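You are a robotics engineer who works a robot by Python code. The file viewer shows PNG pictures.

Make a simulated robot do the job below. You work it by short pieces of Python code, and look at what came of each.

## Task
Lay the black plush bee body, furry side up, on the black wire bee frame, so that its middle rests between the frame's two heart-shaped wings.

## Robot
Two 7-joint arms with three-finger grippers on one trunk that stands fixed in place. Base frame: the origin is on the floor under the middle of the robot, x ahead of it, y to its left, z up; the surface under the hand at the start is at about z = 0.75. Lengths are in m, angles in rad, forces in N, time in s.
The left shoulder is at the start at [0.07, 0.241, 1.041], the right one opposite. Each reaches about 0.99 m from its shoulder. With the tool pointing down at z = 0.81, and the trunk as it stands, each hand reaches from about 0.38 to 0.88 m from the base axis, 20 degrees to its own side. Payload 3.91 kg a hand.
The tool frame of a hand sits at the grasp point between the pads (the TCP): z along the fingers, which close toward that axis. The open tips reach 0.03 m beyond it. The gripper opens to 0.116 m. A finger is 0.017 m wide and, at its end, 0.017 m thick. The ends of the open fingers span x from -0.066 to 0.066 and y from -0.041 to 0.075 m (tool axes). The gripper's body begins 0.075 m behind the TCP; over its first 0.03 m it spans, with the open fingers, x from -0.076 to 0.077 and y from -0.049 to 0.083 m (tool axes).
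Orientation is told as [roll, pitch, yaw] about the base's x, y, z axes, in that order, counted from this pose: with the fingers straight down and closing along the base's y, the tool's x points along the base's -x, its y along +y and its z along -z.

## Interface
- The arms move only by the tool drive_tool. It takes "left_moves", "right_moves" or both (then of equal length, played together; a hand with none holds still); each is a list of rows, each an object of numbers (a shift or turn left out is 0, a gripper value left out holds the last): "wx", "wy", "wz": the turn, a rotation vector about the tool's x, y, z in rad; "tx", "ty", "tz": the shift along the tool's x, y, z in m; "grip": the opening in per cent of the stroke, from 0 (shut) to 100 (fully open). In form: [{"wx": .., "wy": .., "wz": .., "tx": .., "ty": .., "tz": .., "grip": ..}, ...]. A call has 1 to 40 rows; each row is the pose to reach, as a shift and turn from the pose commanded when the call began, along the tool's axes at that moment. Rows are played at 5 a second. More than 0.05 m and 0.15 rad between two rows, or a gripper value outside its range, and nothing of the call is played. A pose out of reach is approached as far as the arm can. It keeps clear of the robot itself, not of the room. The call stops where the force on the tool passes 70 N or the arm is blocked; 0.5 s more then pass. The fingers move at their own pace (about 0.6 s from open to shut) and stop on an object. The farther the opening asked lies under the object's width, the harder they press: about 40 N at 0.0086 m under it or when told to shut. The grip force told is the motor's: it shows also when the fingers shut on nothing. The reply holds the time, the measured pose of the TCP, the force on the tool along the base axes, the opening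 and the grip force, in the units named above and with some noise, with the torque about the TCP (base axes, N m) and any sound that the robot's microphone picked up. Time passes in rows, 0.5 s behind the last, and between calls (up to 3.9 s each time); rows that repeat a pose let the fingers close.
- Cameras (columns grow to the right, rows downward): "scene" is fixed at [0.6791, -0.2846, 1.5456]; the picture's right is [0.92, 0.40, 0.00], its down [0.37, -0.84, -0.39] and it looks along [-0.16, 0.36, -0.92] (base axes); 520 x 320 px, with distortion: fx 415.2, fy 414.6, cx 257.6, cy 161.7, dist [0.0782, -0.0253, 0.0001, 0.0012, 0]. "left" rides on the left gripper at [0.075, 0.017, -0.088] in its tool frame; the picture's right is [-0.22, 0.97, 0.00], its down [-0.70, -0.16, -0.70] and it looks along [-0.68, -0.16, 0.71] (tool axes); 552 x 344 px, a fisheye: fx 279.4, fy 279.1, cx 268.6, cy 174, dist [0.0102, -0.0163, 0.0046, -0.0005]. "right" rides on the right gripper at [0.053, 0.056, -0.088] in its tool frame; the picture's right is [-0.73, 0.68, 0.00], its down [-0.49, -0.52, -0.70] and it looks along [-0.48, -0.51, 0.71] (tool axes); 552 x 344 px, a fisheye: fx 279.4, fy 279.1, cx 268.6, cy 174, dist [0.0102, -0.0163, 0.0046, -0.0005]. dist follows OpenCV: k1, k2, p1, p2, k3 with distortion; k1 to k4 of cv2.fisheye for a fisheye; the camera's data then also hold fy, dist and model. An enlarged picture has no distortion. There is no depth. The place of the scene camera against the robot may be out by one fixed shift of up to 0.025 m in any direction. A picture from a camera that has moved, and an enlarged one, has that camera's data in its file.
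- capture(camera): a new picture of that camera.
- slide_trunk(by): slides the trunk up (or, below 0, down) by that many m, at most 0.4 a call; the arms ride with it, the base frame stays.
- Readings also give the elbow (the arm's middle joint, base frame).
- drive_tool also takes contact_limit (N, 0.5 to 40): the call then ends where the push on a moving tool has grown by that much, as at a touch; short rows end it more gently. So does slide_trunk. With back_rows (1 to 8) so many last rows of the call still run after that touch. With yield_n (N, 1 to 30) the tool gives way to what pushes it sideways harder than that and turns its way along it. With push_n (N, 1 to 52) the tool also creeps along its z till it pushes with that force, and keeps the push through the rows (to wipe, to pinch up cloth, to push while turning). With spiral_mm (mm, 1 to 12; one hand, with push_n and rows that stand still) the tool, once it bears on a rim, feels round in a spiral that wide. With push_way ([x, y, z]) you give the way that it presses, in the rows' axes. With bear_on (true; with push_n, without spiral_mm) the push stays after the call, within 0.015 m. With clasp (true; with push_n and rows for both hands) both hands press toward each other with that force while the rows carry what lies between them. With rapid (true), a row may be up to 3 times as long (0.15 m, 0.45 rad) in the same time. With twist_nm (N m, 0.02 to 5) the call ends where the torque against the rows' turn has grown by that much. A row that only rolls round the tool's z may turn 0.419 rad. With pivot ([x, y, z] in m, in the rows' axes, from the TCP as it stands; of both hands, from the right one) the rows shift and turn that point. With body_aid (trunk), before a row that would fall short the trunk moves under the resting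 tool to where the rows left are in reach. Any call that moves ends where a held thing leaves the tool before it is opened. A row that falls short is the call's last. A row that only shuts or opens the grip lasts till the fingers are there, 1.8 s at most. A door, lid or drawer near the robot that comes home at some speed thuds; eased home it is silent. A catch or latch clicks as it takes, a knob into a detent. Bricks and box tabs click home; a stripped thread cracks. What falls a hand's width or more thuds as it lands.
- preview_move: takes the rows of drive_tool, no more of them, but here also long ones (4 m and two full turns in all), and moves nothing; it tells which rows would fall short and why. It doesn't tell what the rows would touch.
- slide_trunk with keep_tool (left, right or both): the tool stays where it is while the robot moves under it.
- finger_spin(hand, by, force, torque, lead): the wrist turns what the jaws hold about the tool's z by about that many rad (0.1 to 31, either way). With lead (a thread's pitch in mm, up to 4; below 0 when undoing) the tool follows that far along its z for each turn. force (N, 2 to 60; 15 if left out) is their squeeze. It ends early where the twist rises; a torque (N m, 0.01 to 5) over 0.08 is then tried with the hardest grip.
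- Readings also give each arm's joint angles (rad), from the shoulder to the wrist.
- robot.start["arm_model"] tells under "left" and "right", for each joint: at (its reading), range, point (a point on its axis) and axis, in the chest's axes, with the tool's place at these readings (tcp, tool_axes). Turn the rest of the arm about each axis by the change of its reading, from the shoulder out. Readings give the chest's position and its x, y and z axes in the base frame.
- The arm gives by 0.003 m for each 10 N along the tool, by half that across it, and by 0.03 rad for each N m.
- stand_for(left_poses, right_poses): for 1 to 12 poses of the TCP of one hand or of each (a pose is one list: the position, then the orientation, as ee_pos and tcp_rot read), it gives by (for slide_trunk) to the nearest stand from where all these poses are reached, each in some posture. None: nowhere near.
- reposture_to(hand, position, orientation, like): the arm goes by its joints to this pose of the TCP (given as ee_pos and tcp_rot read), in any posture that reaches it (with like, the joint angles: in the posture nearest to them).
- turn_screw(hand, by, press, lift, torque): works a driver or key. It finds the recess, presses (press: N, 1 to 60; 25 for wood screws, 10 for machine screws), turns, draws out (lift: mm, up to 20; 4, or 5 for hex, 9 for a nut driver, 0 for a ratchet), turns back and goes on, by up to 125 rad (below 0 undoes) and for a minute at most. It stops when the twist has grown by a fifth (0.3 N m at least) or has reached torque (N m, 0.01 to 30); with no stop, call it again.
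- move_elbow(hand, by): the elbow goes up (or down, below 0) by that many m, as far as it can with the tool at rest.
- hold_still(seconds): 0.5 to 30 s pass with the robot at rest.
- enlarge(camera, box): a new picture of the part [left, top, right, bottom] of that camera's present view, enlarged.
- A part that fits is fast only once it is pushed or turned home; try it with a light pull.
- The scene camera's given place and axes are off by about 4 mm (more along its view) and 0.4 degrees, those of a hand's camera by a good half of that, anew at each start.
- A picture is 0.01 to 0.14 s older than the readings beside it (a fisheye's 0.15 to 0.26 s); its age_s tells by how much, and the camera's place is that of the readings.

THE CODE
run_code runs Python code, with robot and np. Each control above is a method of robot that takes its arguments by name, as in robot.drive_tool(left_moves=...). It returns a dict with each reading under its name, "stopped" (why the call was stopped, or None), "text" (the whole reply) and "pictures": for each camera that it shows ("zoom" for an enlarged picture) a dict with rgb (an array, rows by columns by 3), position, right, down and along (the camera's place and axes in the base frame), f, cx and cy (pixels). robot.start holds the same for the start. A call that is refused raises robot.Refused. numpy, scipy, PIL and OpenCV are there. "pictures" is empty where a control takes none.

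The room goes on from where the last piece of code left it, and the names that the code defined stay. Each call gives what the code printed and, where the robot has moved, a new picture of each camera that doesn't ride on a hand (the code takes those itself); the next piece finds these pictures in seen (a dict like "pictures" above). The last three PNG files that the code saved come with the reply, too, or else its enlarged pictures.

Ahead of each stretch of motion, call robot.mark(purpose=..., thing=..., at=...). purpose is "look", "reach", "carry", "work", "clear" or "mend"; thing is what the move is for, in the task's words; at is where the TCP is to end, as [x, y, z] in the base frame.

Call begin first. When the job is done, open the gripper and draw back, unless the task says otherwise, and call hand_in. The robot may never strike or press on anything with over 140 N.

Request:
begin()

```text
The code runs in /workdir/runs/start0.
time: 0.0
left_ee_pos: [0.6731, 0.2273, 0.985]
left_tcp_rot: [-0.001, 0.0, 0.0]
left_ft_force: [0.3, -0.8, -0.4]
left_ft_torque: [0.03, 0.02, 0.0]
left_opening: 0.1163
left_grasp_force: 0.0
left_joint angles: [2.569, 0.016, 0.052, 1.398, 0.347, -1.382, 0.445]
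left_elbow: [0.296, 0.2418, 1.3345]
right_ee_pos: [0.5288, -0.2696, 0.9538]
right_tcp_rot: [0.001, 0.001, 0.002]
right_ft_force: [0.7, -0.4, 0.7]
right_ft_torque: [-0.01, 0.0, 0.01]
right_opening: 0.1158
right_grasp_force: 0.1
right_joint angles: [2.892, 0.148, 0.024, 1.965, 0.108, -1.093, 0.394]
right_elbow: [0.1904, -0.2912, 1.387]
trunk travel left (down, up): [-0.578, 0.262]
chest position: [0.0048, 0.0, 1.0398]
chest axes: [[1.0, 0.0, -0.0039], [0.0, 1.0, 0.0002], [0.0039, -0.0002, 1.0]]
at 0 s; pictures: scene
```

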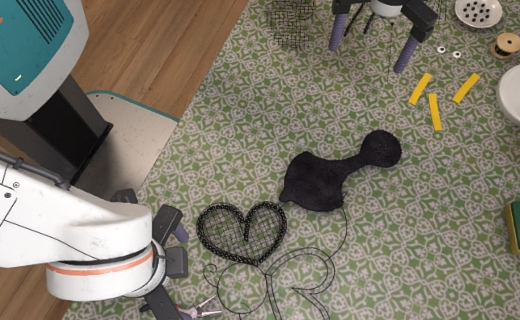

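```python
from PIL import Image
import cv2
print(robot.start.keys())
def save(p,name,s=1):
    im=Image.fromarray(np.asarray(p['rgb']).astype(np.uint8))
    if s!=1: im=im.resize((int(im.width*s),int(im.height*s)),Image.LANCZOS)
    im.save(name)
S0=robot.capture(camera='scene')['pictures']['scene']
L0=robot.capture(camera='left')['pictures']['left']
R0=robot.capture(camera='right')['pictures']['right']
save(S0,'s0.png',2);save(L0,'l0.png',2);save(R0,'r0.png',2)
for p in (S0,L0,R0): print({k:v for k,v in p.items() if k!='rgb'})
print(robot.start['arm_model'])
```

```text
dict_keys(['stopped', 'text', 'time', 'left_ee_pos', 'left_tcp_rot', 'left_ft_force', 'left_ft_torque', 'left_opening', 'left_grasp_force', 'left_joint angles', 'left_elbow', 'right_ee_pos', 'right_tcp_rot', 'right_ft_force', 'right_ft_torque', 'right_opening', 'right_grasp_force', 'right_joint angles', 'right_elbow', 'trunk travel left (down, up)', 'chest position', 'chest axes', 'pictures', 'arm_model'])
{'position': array([ 0.6791, -0.2846,  1.5456]), 'right': array([0.9168, 0.3994, 0.    ]), 'down': array([ 0.3679, -0.8445, -0.3892]), 'along': array([-0.1554,  0.3568, -0.9211]), 'f': 415.2, 'cx': 257.6, 'cy': 161.7, 'fy': 414.6, 'dist': array([ 0.0782, -0.0253,  0.0001,  0.0012,  0.    ]), 'model': 'radial', 'age_s': 0.073}
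{'position': array([0.5986, 0.2429, 1.0735]), 'right': array([2.226e-01, 9.749e-01, 8.000e-04]), 'down': array([ 0.6976, -0.1598,  0.6984]), 'along': array([ 0.681 , -0.1549, -0.7157]), 'f': 279.4, 'cx': 268.6, 'cy': 174.0, 'fy': 279.1, 'dist': array([ 0.0102, -0.0163,  0.0046, -0.0005]), 'model': 'fisheye', 'age_s': 0.198}
{'position': array([ 0.4744, -0.212 ,  1.0424]), 'right': array([ 0.732 ,  0.6813, -0.    ]), 'down': array([ 0.4867, -0.5229,  0.6999]), 'along': array([ 0.4768, -0.5123, -0.7144]), 'f': 279.4, 'cx': 268.6, 'cy': 174.0, 'fy': 279.1, 'dist': array([ 0.0102, -0.0163,  0.0046, -0.0005]), 'model': 'fisheye', 'age_s': 0.238}
{'left': {'at': [2.56947, 0.01571, 0.05201, 1.39766, 0.3475, -1.38317, 0.44541], 'range': [[-1.15192, 2.96706], [-0.40143, 2.56563], [-2.56563, 2.56563], [0.03491, 2.51327], [-2.86234, 2.86234], [-2.86234, 2.86234], [-3.00197, 3.00197]], 'point': [[0.0659, 0.1653, 0.0006], [0.0659, 0.2412, 0.0006], [0.1257, 0.243, 0.0942], [0.2925, 0.2454, 0.295], [0.4201, 0.2401, 0.2772], [0.6646, 0.2272, 0.1755], [0.665, 0.2272, 0.1205]], 'axis': [[0.0, -1.0, 0.0002], [-0.8429, 0.0001, 0.5381], [-0.5381, -0.0158, -0.8428], [0.0354, 0.9985, -0.0414], [-0.9222, 0.0486, 0.3835], [-0.3766, -0.7814, 0.4976], [-0.0071, 0.0001, 1.0]], 'slides': [False, False, False, False, False, False, False], 'tcp': [0.6662, 0.2272, -0.0495], 'tool_axes': [[-1.0, 0.0001, -0.0071], [0.0001, 1.0, -0.0001], [0.0071, -0.0001, -1.0]]}, 'right': {'at': [2.89271, 0.14923, 0.02391, 1.96507, 0.10821, -1.09327, 0.39357], 'range': [[-1.15192, 2.96706], [-0.40143, 2.56563], [-2.56563, 2.56563], [0.03491, 2.51327], [-2.86234, 2.86234], [-2.86234, 2.86234], [-3.00197, 3.00197]], 'point': [[0.0659, -0.1649, 0.0007], [0.0659, -0.2408, 0.0007], [0.0926, -0.2572, 0.1072], [0.1863, -0.2949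, 0.348], [0.3059, -0.2893, 0.3003], [0.5191, -0.2684, 0.1441], [0.5195, -0.2684, 0.0891]], 'axis': [[0.0, -1.0, 0.0002], [0.9701, -0.0001, -0.2425], [0.2398, -0.1484, 0.9594], [0.0129, 0.9887, 0.1497], [0.8041, 0.0787, -0.5893], [0.3355, -0.7998, -0.4978], [0.0068, -0.0001, -1.0]], 'slides': [False, False, False, False, False, False, False], 'tcp': [0.5207, -0.2684, -0.0809], 'tool_axes': [[-1.0, 0.0, -0.0068], [0.0, 1.0, -0.0001], [0.0068, -0.0001, -1.0]]}}
at 0 s; pictures: s0.png, l0.png, r0.png
```

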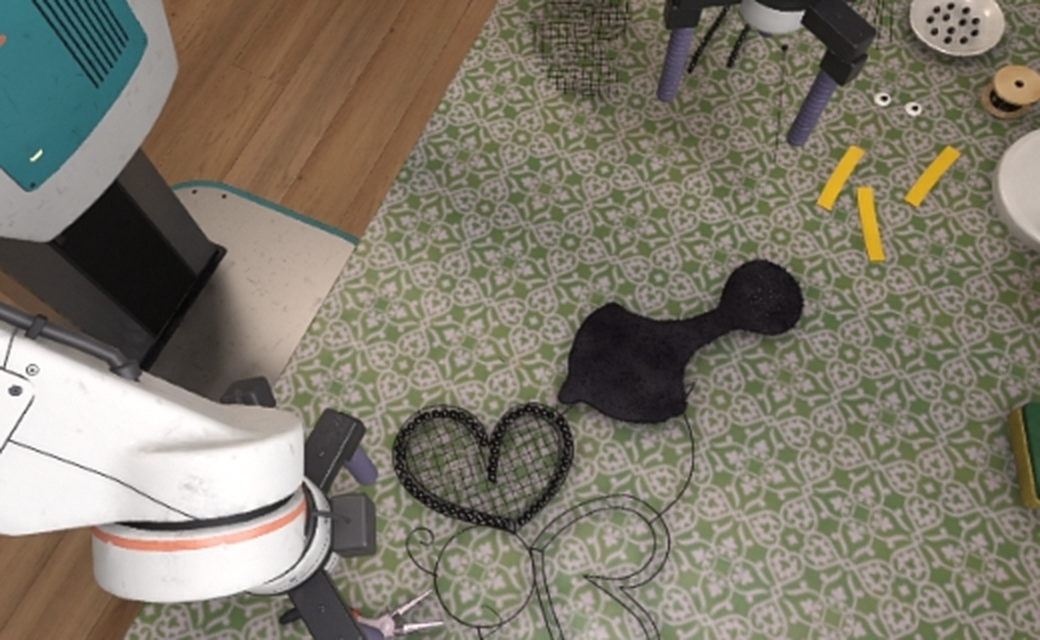

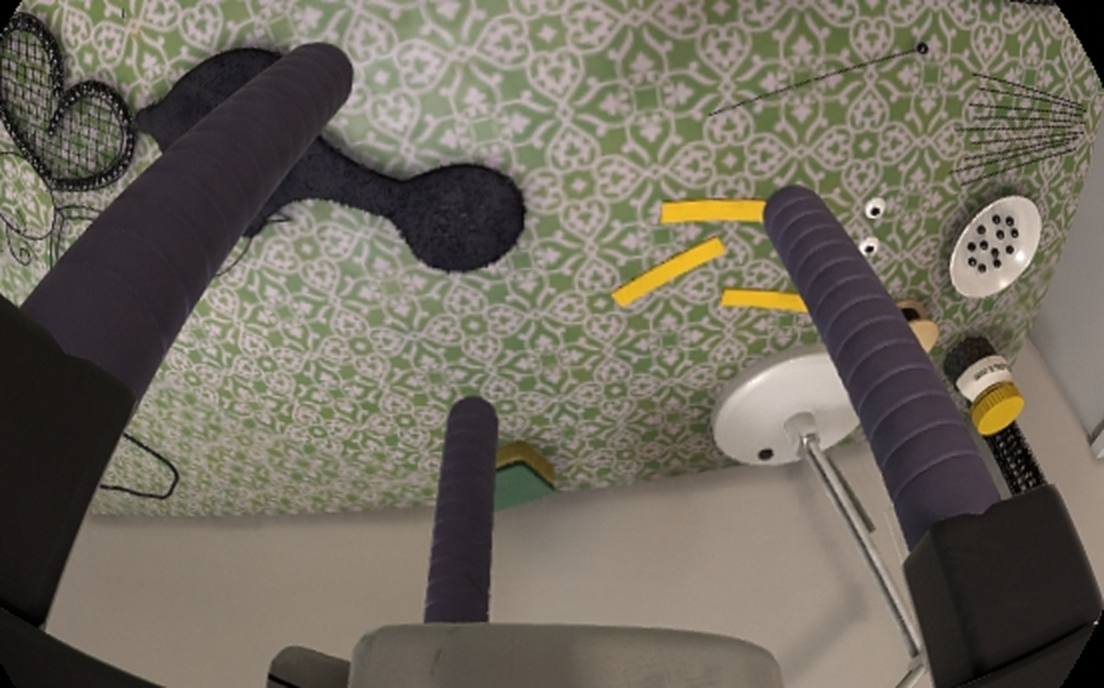

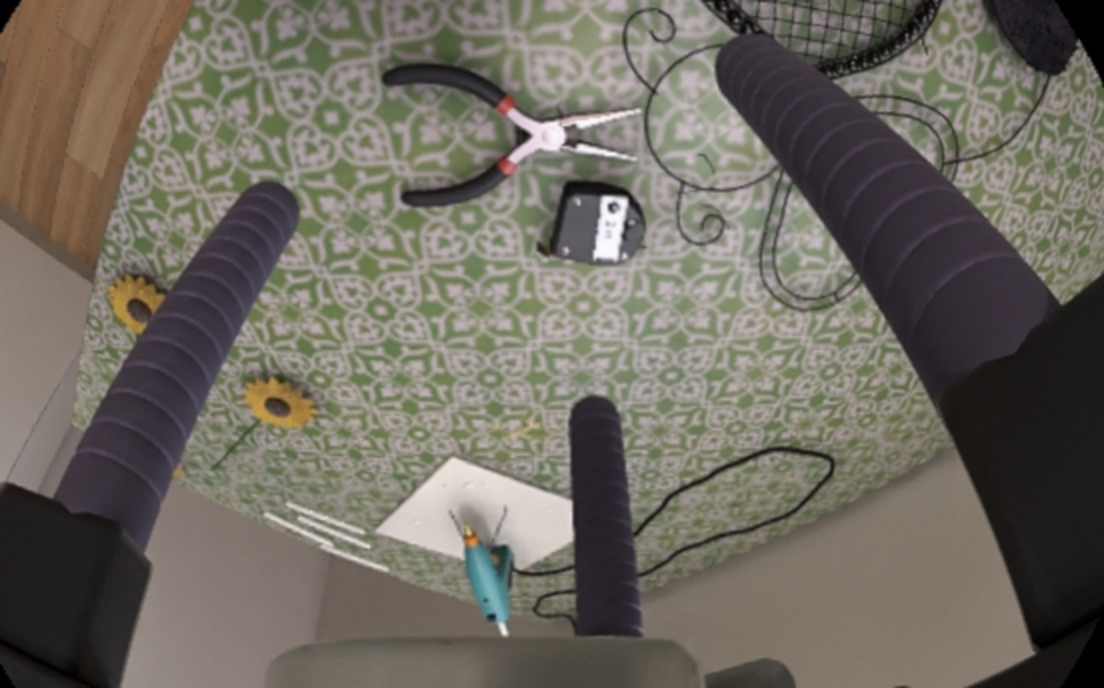

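```python
Z1=robot.enlarge(camera='scene',box=[180,110,420,320])['pictures']['zoom']
print(Z1['rgb'].shape,{k:v for k,v in Z1.items() if k!='rgb'})
Z2=robot.enlarge(camera='scene',box=[270,120,410,230])['pictures']['zoom']
Z3=robot.enlarge(camera='scene',box=[190,190,360,320])['pictures']['zoom']
save(Z1,'z1.png',2);save(Z2,'z2.png',2);save(Z3,'z3.png',2)
```

```text
(321, 520, 3) {'position': array([ 0.6791, -0.2846,  1.5456]), 'right': array([0.9168, 0.3994, 0.    ]), 'down': array([ 0.3679, -0.8445, -0.3892]), 'along': array([-0.1554,  0.3568, -0.9211]), 'f': 639.5, 'cx': 196.1, 'cy': 79.5, 'age_s': 0.073}
at 0 s; pictures: z1.png, z2.png, z3.png
```

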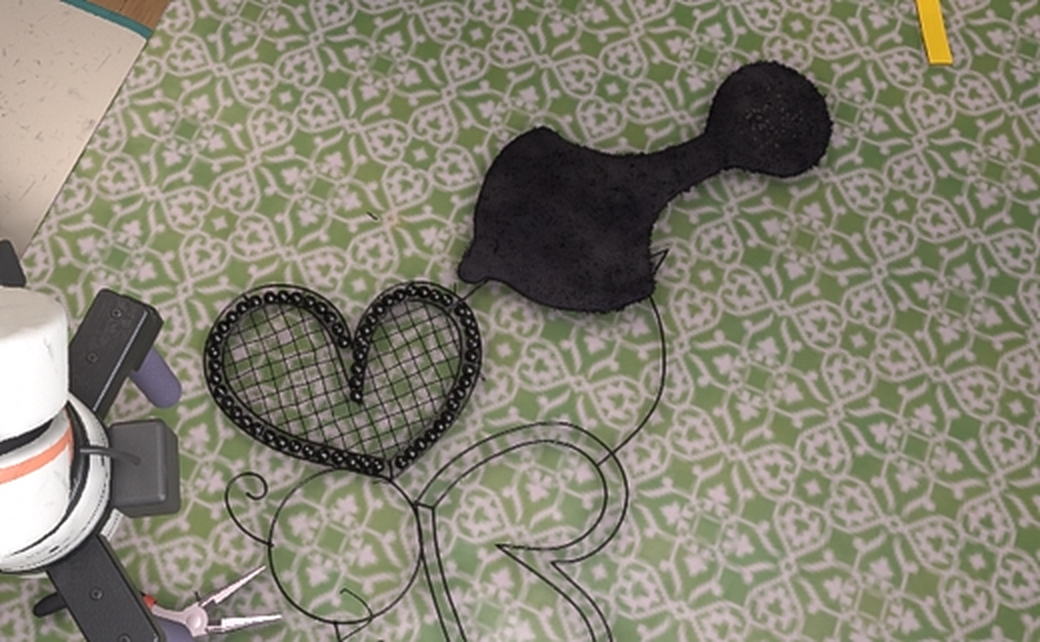

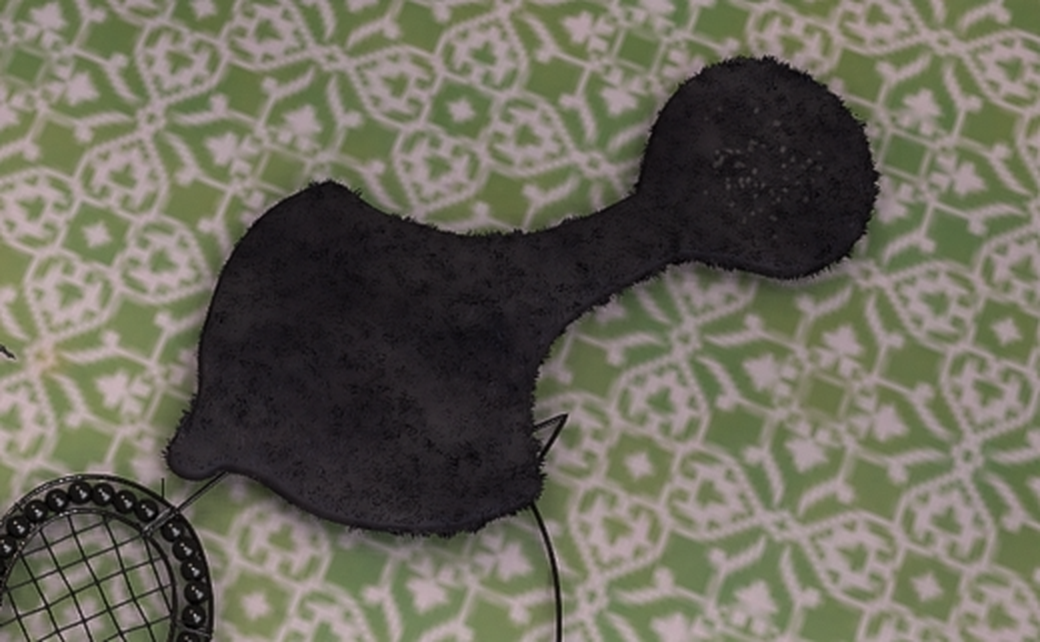

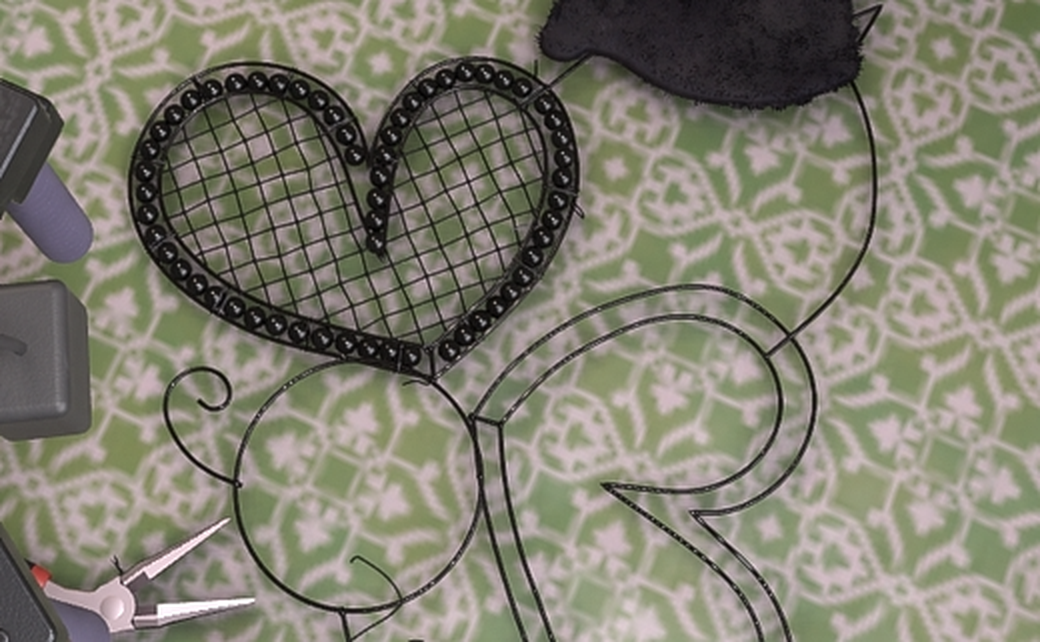

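```python
def proj(p,P):
    P=np.atleast_2d(P).astype(float)
    d=P-p['position']
    x=d@p['right'];y=d@p['down'];z=d@p['along']
    m=p.get('model')
    fy=p.get('fy',p['f'])
    if m=='fisheye':
        r=np.hypot(x,y);th=np.arctan2(r,z);k=p['dist']
        td=th*(1+k[0]*th**2+k[1]*th**4+k[2]*th**6+k[3]*th**8)
        s=td/np.maximum(r,1e-9)
        return np.c_[p['f']*x*s+p['cx'],fy*y*s+p['cy']]
    a=x/z;b=y/z
    if m=='radial':
        k1,k2,p1,p2,k3=p['dist'];r2=a*a+b*b
        c=1+k1*r2+k2*r2**2+k3*r2**3
        a,b=a*c+2*p1*a*b+p2*(r2+2*a*a),b*c+p1*(r2+2*b*b)+2*p2*a*b
    return np.c_[p['f']*a+p['cx'],fy*b+p['cy']]
def ray(p,u,v):
    m=p.get('model');fy=p.get('fy',p['f'])
    K=np.array([[p['f'],0,p['cx']],[0,fy,p['cy']],[0,0,1.]])
    if m=='fisheye':
        a=(u-p['cx'])/p['f'];b=(v-p['cy'])/fy;td=np.hypot(a,b);k=p['dist'];th=td
        for i in range(20): th=td/(1+k[0]*th**2+k[1]*th**4+k[2]*th**6+k[3]*th**8)
        c=np.array([a/td*np.sin(th),b/td*np.sin(th),np.cos(th)])
    elif m=='radial':
        a,b=cv2.undistortPoints(np.array([[[u,v]]],float),K,np.array(p['dist']))[0,0];c=np.array([a,b,1])
    else: c=np.array([(u-p['cx'])/p['f'],(v-p['cy'])/fy,1])
    d=c[0]*p['right']+c[1]*p['down']+c[2]*p['along']
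    return d/np.linalg.norm(d)
def onz(p,u,v,z):
    d=ray(p,u,v);return p['position']+d*(z-p['position'][2])/d[2]
def tri(obs):
    A=np.zeros((3,3));b=np.zeros(3)
    for p,u,v in obs:
        d=ray(p,u,v);M=np.eye(3)-np.outer(d,d);A+=M;b+=M@p['position']
    X=np.linalg.solve(A,b)
    return X,[np.linalg.norm(np.cross(X-p['position'],ray(p,u,v))) for p,u,v in obs]
def ortho(p,z,xr=(0.4,0.95),yr=(-0.4,0.25),res=0.0007,grid=True):
    # picture: right = -y, up = +x
    xs=np.arange(xr[1],xr[0],-res);ys=np.arange(yr[1],yr[0],-res)
    X,Y=np.meshgrid(xs,ys,indexing='ij')
    uv=proj(p,np.c_[X.ravel(),Y.ravel(),np.full(X.size,z)]).astype(np.float32)
    im=cv2.remap(np.ascontiguousarray(p['rgb']).astype(np.uint8),uv[:,0].reshape(X.shape),uv[:,1].reshape(X.shape),cv2.INTER_CUBIC)
    if grid:
        for x in np.arange(np.ceil(xr[0]/.05)*.05,xr[1],.05):
            r=int((xr[1]-x)/res);cv2.line(im,(0,r),(12,r),(255,0,0),1);cv2.putText(im,'%.2f'%x,(14,r+4),0,.45,(255,0,0),1)
            for y in np.arange(np.ceil(yr[0]/.05)*.05,yr[1],.05):
                c=int((yr[1]-y)/res);cv2.drawMarker(im,(c,r),(255,0,0),0,7,1)
        for y in np.arange(np.ceil(yr[0]/.05)*.05,yr[1],.05):
            c=int((yr[1]-y)/res);cv2.putText(im,'%.2f'%y,(c-18,14),0,.45,(255,0,0),1)
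    return im
for n,p in (('s',S0),('l',L0),('r',R0)):
    Image.fromarray(ortho(p,0.75)).save('o%s.png'%n)
# triangulation
print(tri([(S0,882/2,99/2),(L0,875/2,209/2)]))
print(tri([(S0,913/2,108/2),(L0,869/2,246/2)]))
print(tri([(S0,878/2,260/2),(L0,616/2,299/2)]))
print(tri([(S0,824/2,206/2),(L0,662/2,212/2)]))
print(tri([(S0,432/2,591/2),(R0,641/2,111/2)]))
print(tri([(S0,443/2,624/2),(R0,636/2,159/2)]))
```

```text
(array([0.81808062, 0.44349575, 0.75600844]), [np.float64(0.00012147171765353888), np.float64(0.0001214717176534107)])
(array([0.85267408, 0.44449585, 0.7550334 ]), [np.float64(0.0005036170489778892), np.float64(0.0005036170489780496)])
(array([0.86701433, 0.24201438, 0.75278298]), [np.float64(8.614207460770813e-05), np.float64(8.614207460780388e-05)])
(array([0.79751231, 0.28269455, 0.75458921]), [np.float64(1.845289985465948e-05), np.float64(1.8452899854684035e-05)])
(array([ 0.58269315, -0.24932679,  0.76266324]), [np.float64(0.000268169365457771), np.float64(0.00026816936545775636)])
(array([ 0.6032241 , -0.2704347 ,  0.76022577]), [np.float64(0.00010627162864438449), np.float64(0.0001062716286444492)])
at 0 s; pictures: os.png, ol.png, or.png
```

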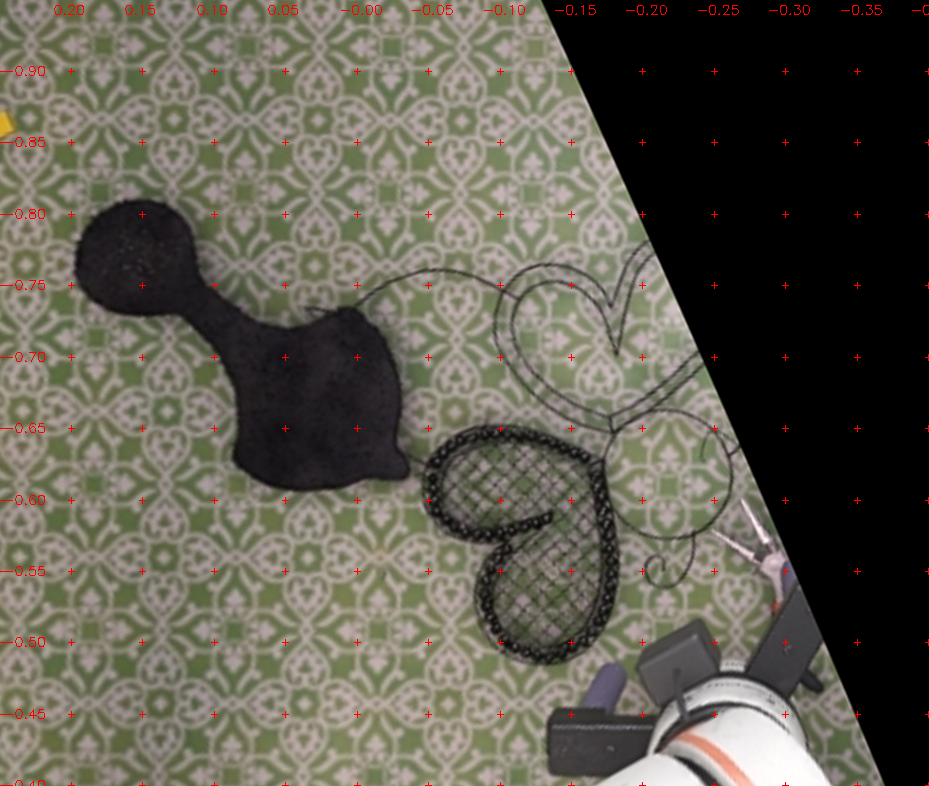

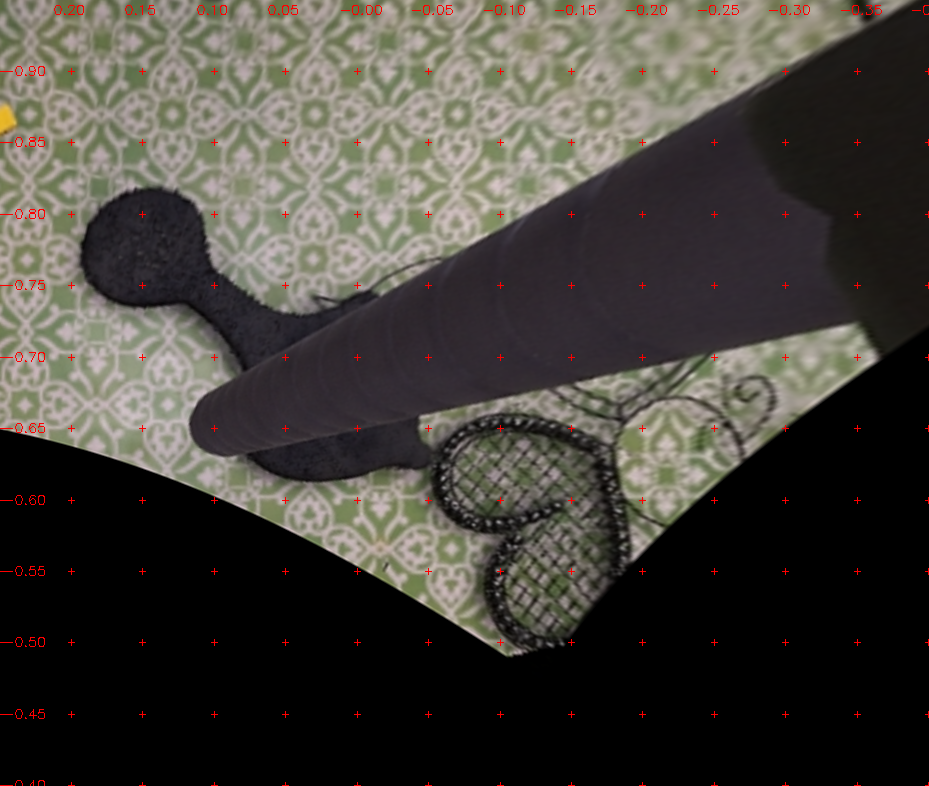

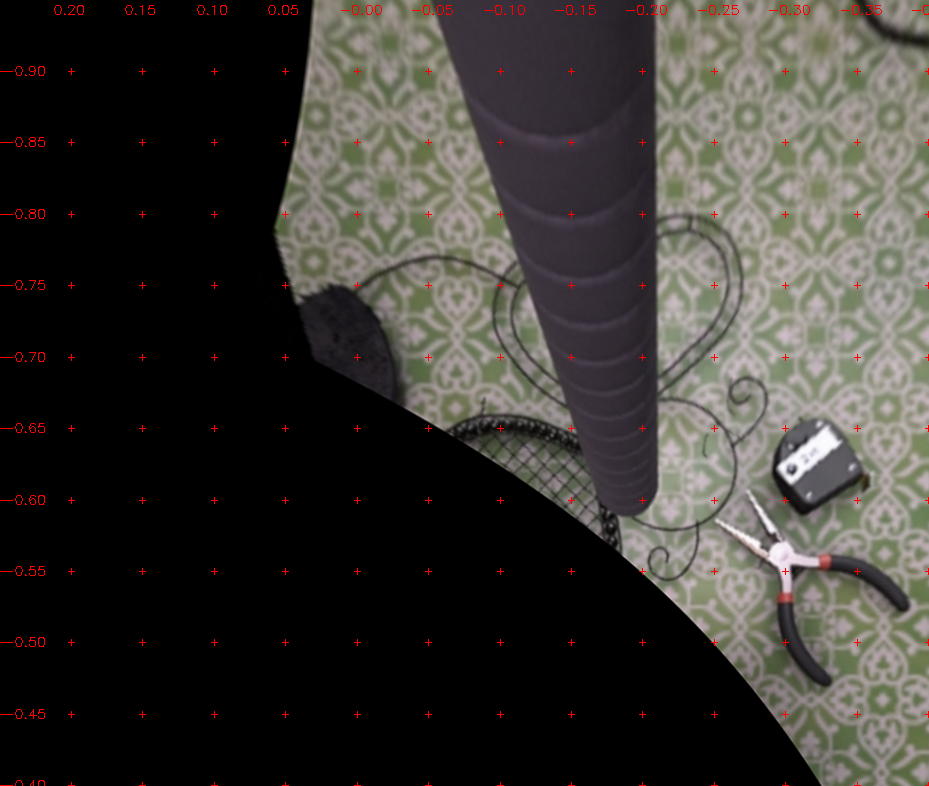

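```python
ZL1=robot.enlarge(camera='left',box=[130,55,280,150])['pictures']['zoom']
ZL2=robot.enlarge(camera='left',box=[0,0,170,140])['pictures']['zoom']
ZR1=robot.enlarge(camera='right',box=[430,0,552,90])['pictures']['zoom']
def saveb(p,name,s=2,g=0.6):
    a=(np.clip(np.asarray(p['rgb'])/255.,0,1)**g*255).astype(np.uint8)
    im=Image.fromarray(a);im.resize((int(im.width*s),int(im.height*s)),Image.LANCZOS).save(name)
saveb(ZL1,'a.png');saveb(ZL2,'b.png');saveb(ZR1,'c.png')
```

```text
at 0 s; pictures: a.png, b.png, c.png
```

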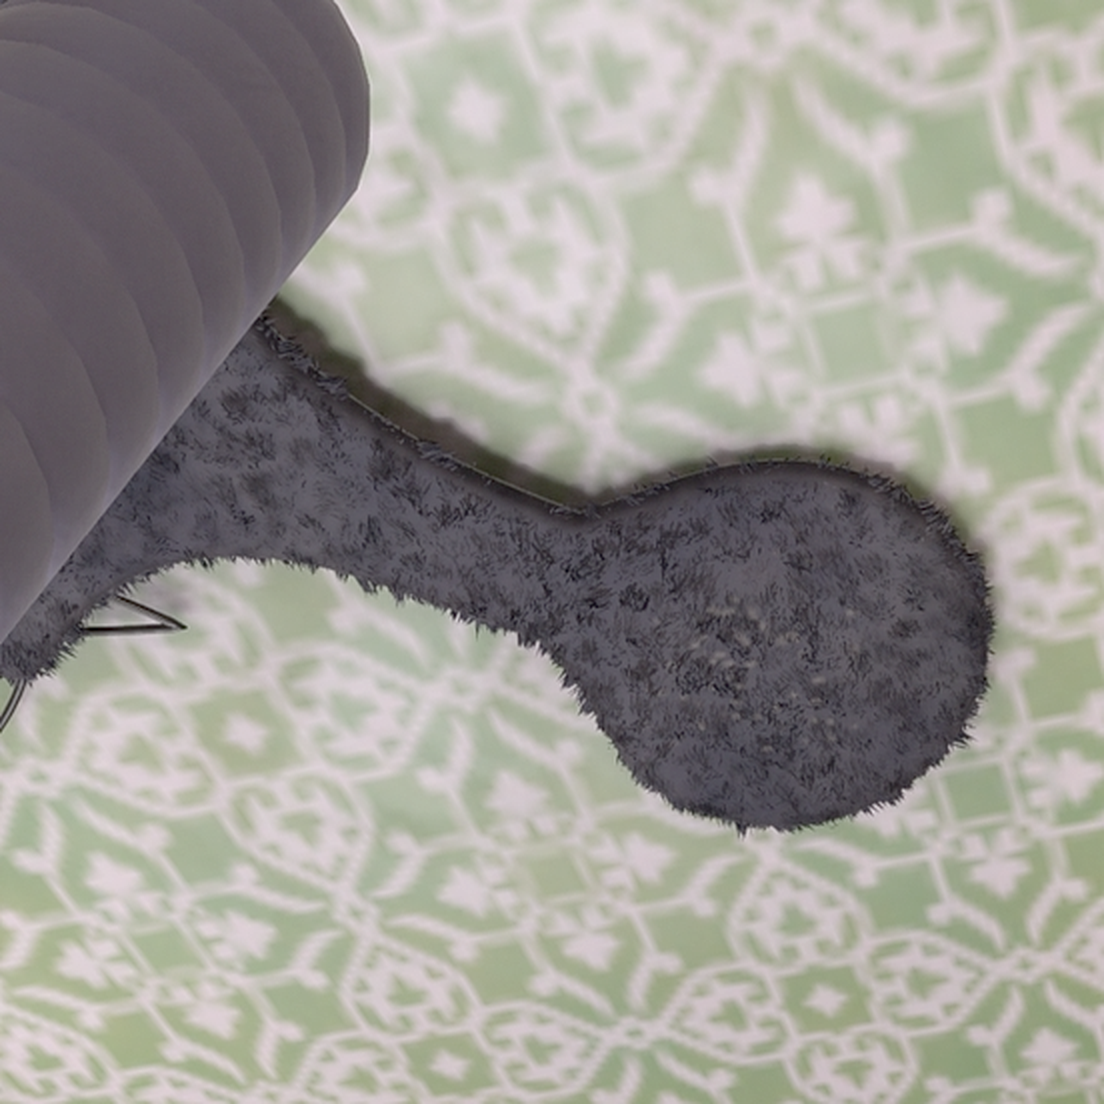

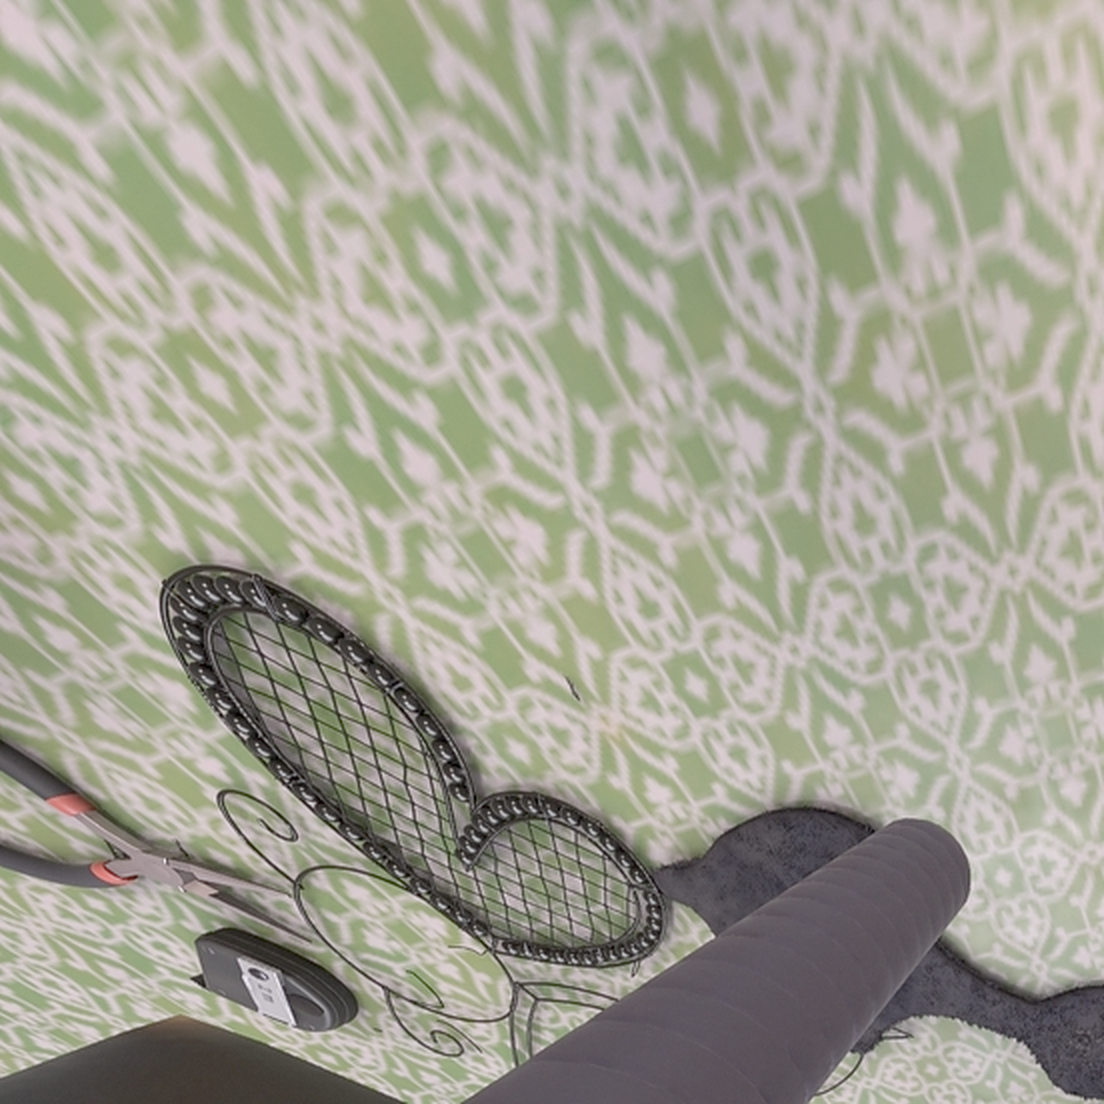

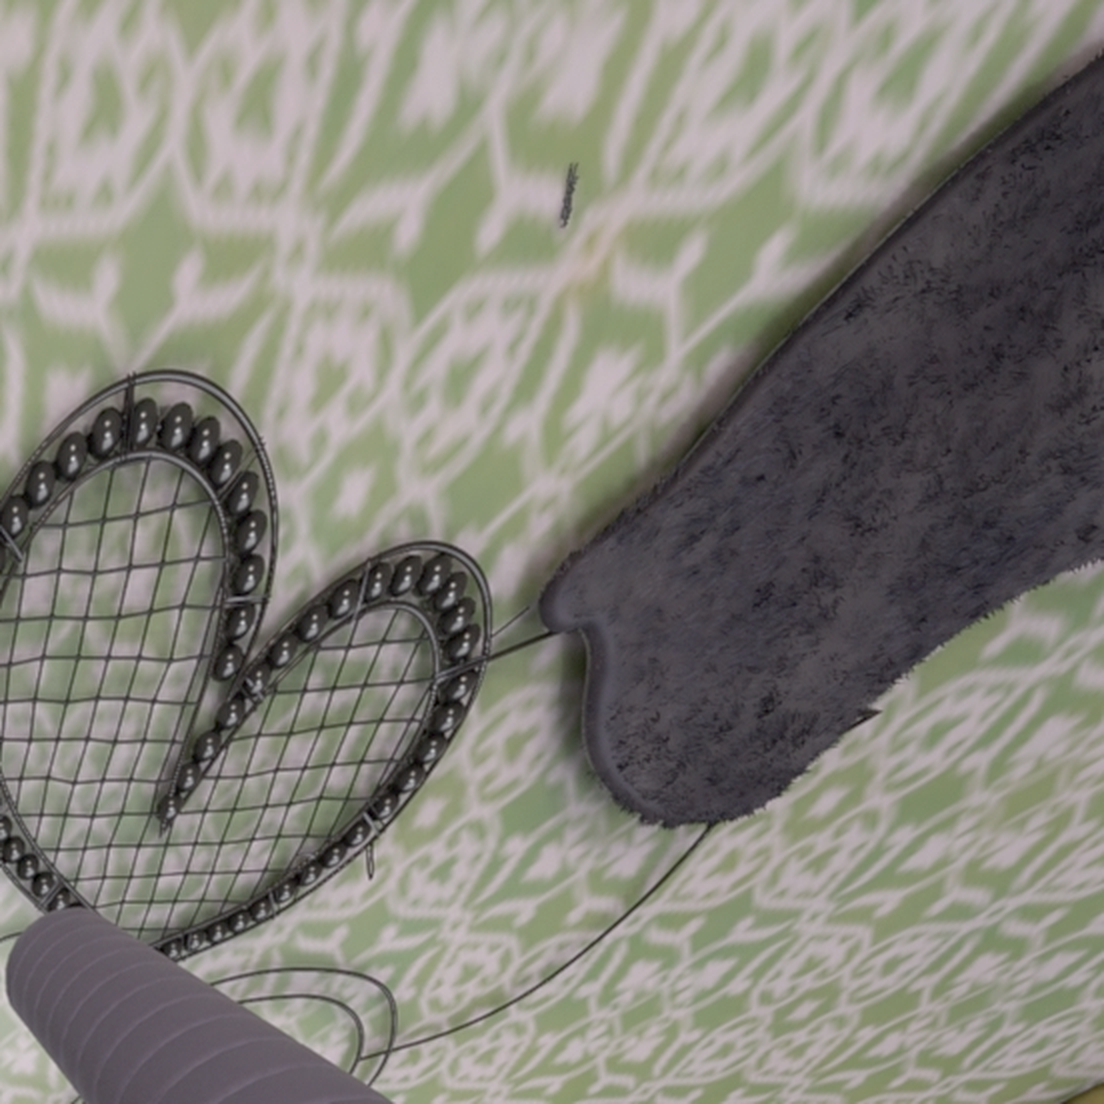

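```python
from scipy.optimize import least_squares
from scipy.spatial.transform import Rotation as Rot
def matches(pa,pb,z=0.752,xr=(0.4,1.0),yr=(-0.4,0.5),res=0.001,step=30,w=22,sr=16,thr=0.8):
    A=cv2.cvtColor(ortho(pa,z,xr,yr,res,False),cv2.COLOR_RGB2GRAY).astype(np.float32)
    B=cv2.cvtColor(ortho(pb,z,xr,yr,res,False),cv2.COLOR_RGB2GRAY).astype(np.float32)
    out=[]
    for r in range(w+sr,A.shape[0]-w-sr,step):
        for c in range(w+sr,A.shape[1]-w-sr,step):
            T=A[r-w:r+w+1,c-w:c+w+1];W=B[r-w-sr:r+w+sr+1,c-w-sr:c+w+sr+1]
            if T.min()<65 or W[sr-6:-sr+6,sr-6:-sr+6].min()<65: continue
            M=cv2.matchTemplate(W,T,cv2.TM_CCOEFF_NORMED);_,mx,_,(j,i)=cv2.minMaxLoc(M)
            if mx<thr or i in(0,2*sr) or j in (0,2*sr): continue
            di=.5*(M[i-1,j]-M[i+1,j])/(M[i-1,j]-2*M[i,j]+M[i+1,j]);dj=.5*(M[i,j-1]-M[i,j+1])/(M[i,j-1]-2*M[i,j]+M[i,j+1])
            Pa=[xr[1]-r*res,yr[1]-c*res,z];Pb=[xr[1]-(r+i+di-sr)*res,yr[1]-(c+j+dj-sr)*res,z]
            out.append((proj(pa,Pa)[0],proj(pb,Pb)[0],np.array(Pa),np.array(Pb)))
    return out
mSL=matches(S0,L0);mSR=matches(S0,R0,step=15);mLR=matches(L0,R0,step=15,thr=.7)
print(len(mSL),len(mSR),len(mLR))
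def adj(p,x):
    q=dict(p);R=Rot.from_rotvec(x[3:6]).as_matrix()
    q['position']=p['position']+x[:3]
    for k in('right','down','along'): q[k]=R@p[k]
    return q
def resid(x):
    s=adj(S0,x[1:7]);l=adj(L0,x[7:13]);r=adj(R0,x[13:19]);z=x[0];o=[]
    for (a,b,m) in((s,l,mSL),(s,r,mSR),(l,r,mLR)):
        for ua,ub,_,_ in m: o+=list((onz(a,*ua,z)-onz(b,*ub,z))[:2]/0.0007)
    o+=list(x[1:4]/0.012)+list(x[4:7]/0.005)+list(x[7:10]/0.002)+list(x[10:13]/0.004)+list(x[13:16]/0.002)+list(x[16:19]/0.004)+[(z-.75)/0.01]
    return np.array(o)
sol=least_squares(resid,np.r_[.752,np.zeros(18)],loss='soft_l1',x_scale=0.003)
print(np.round(sol.x,4),np.sqrt(np.mean(sol.fun**2)))
print(np.round(np.sqrt(np.diag(np.linalg.inv(sol.jac.T@sol.jac))),4))
cal=sol.x
```

```text
88 40 52
[ 7.491e-01  7.500e-03  2.400e-03  2.500e-03 -6.200e-03  2.000e-03
  4.700e-03 -1.700e-03 -2.000e-04  8.000e-04 -1.900e-03 -1.900e-03
 -2.500e-03  1.400e-03  2.000e-04 -9.000e-04 -3.700e-03 -1.200e-03
 -2.800e-03] 0.9996414160594128
[0.0024 0.0029 0.0029 0.0042 0.0027 0.002  0.0033 0.0022 0.002  0.0017
 0.001  0.0017 0.0033 0.0021 0.0019 0.0017 0.0014 0.0017 0.0033]
at 0 s; pictures: none, as the robot has not moved
```

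```python
cS=lambda p:adj(p,cal[1:7])
cL0=lambda p:adj(p,cal[7:13])
cR0=lambda p:adj(p,cal[13:19])
def gam(a,g=.6): return ((a/255.)**g*255).astype(np.uint8)
xr=(0.58,0.84);yr=(-0.07,0.22)
a=gam(ortho(cS(Z2),0.757,xr,yr,0.0004));b=gam(ortho(cL0(ZL1),0.757,xr,yr,0.0004));c=gam(ortho(cR0(ZR1),0.757,xr,yr,0.0004))
Image.fromarray(np.hstack([a,b])).save('a.png');Image.fromarray(np.hstack([a,c])).save('b.png')
Image.fromarray(ortho(cS(Z1),0.752,(0.47,0.85),(-0.30,0.22),0.0004)).save('c.png')
```

```text
at 0 s; pictures: a.png, b.png, c.png
```

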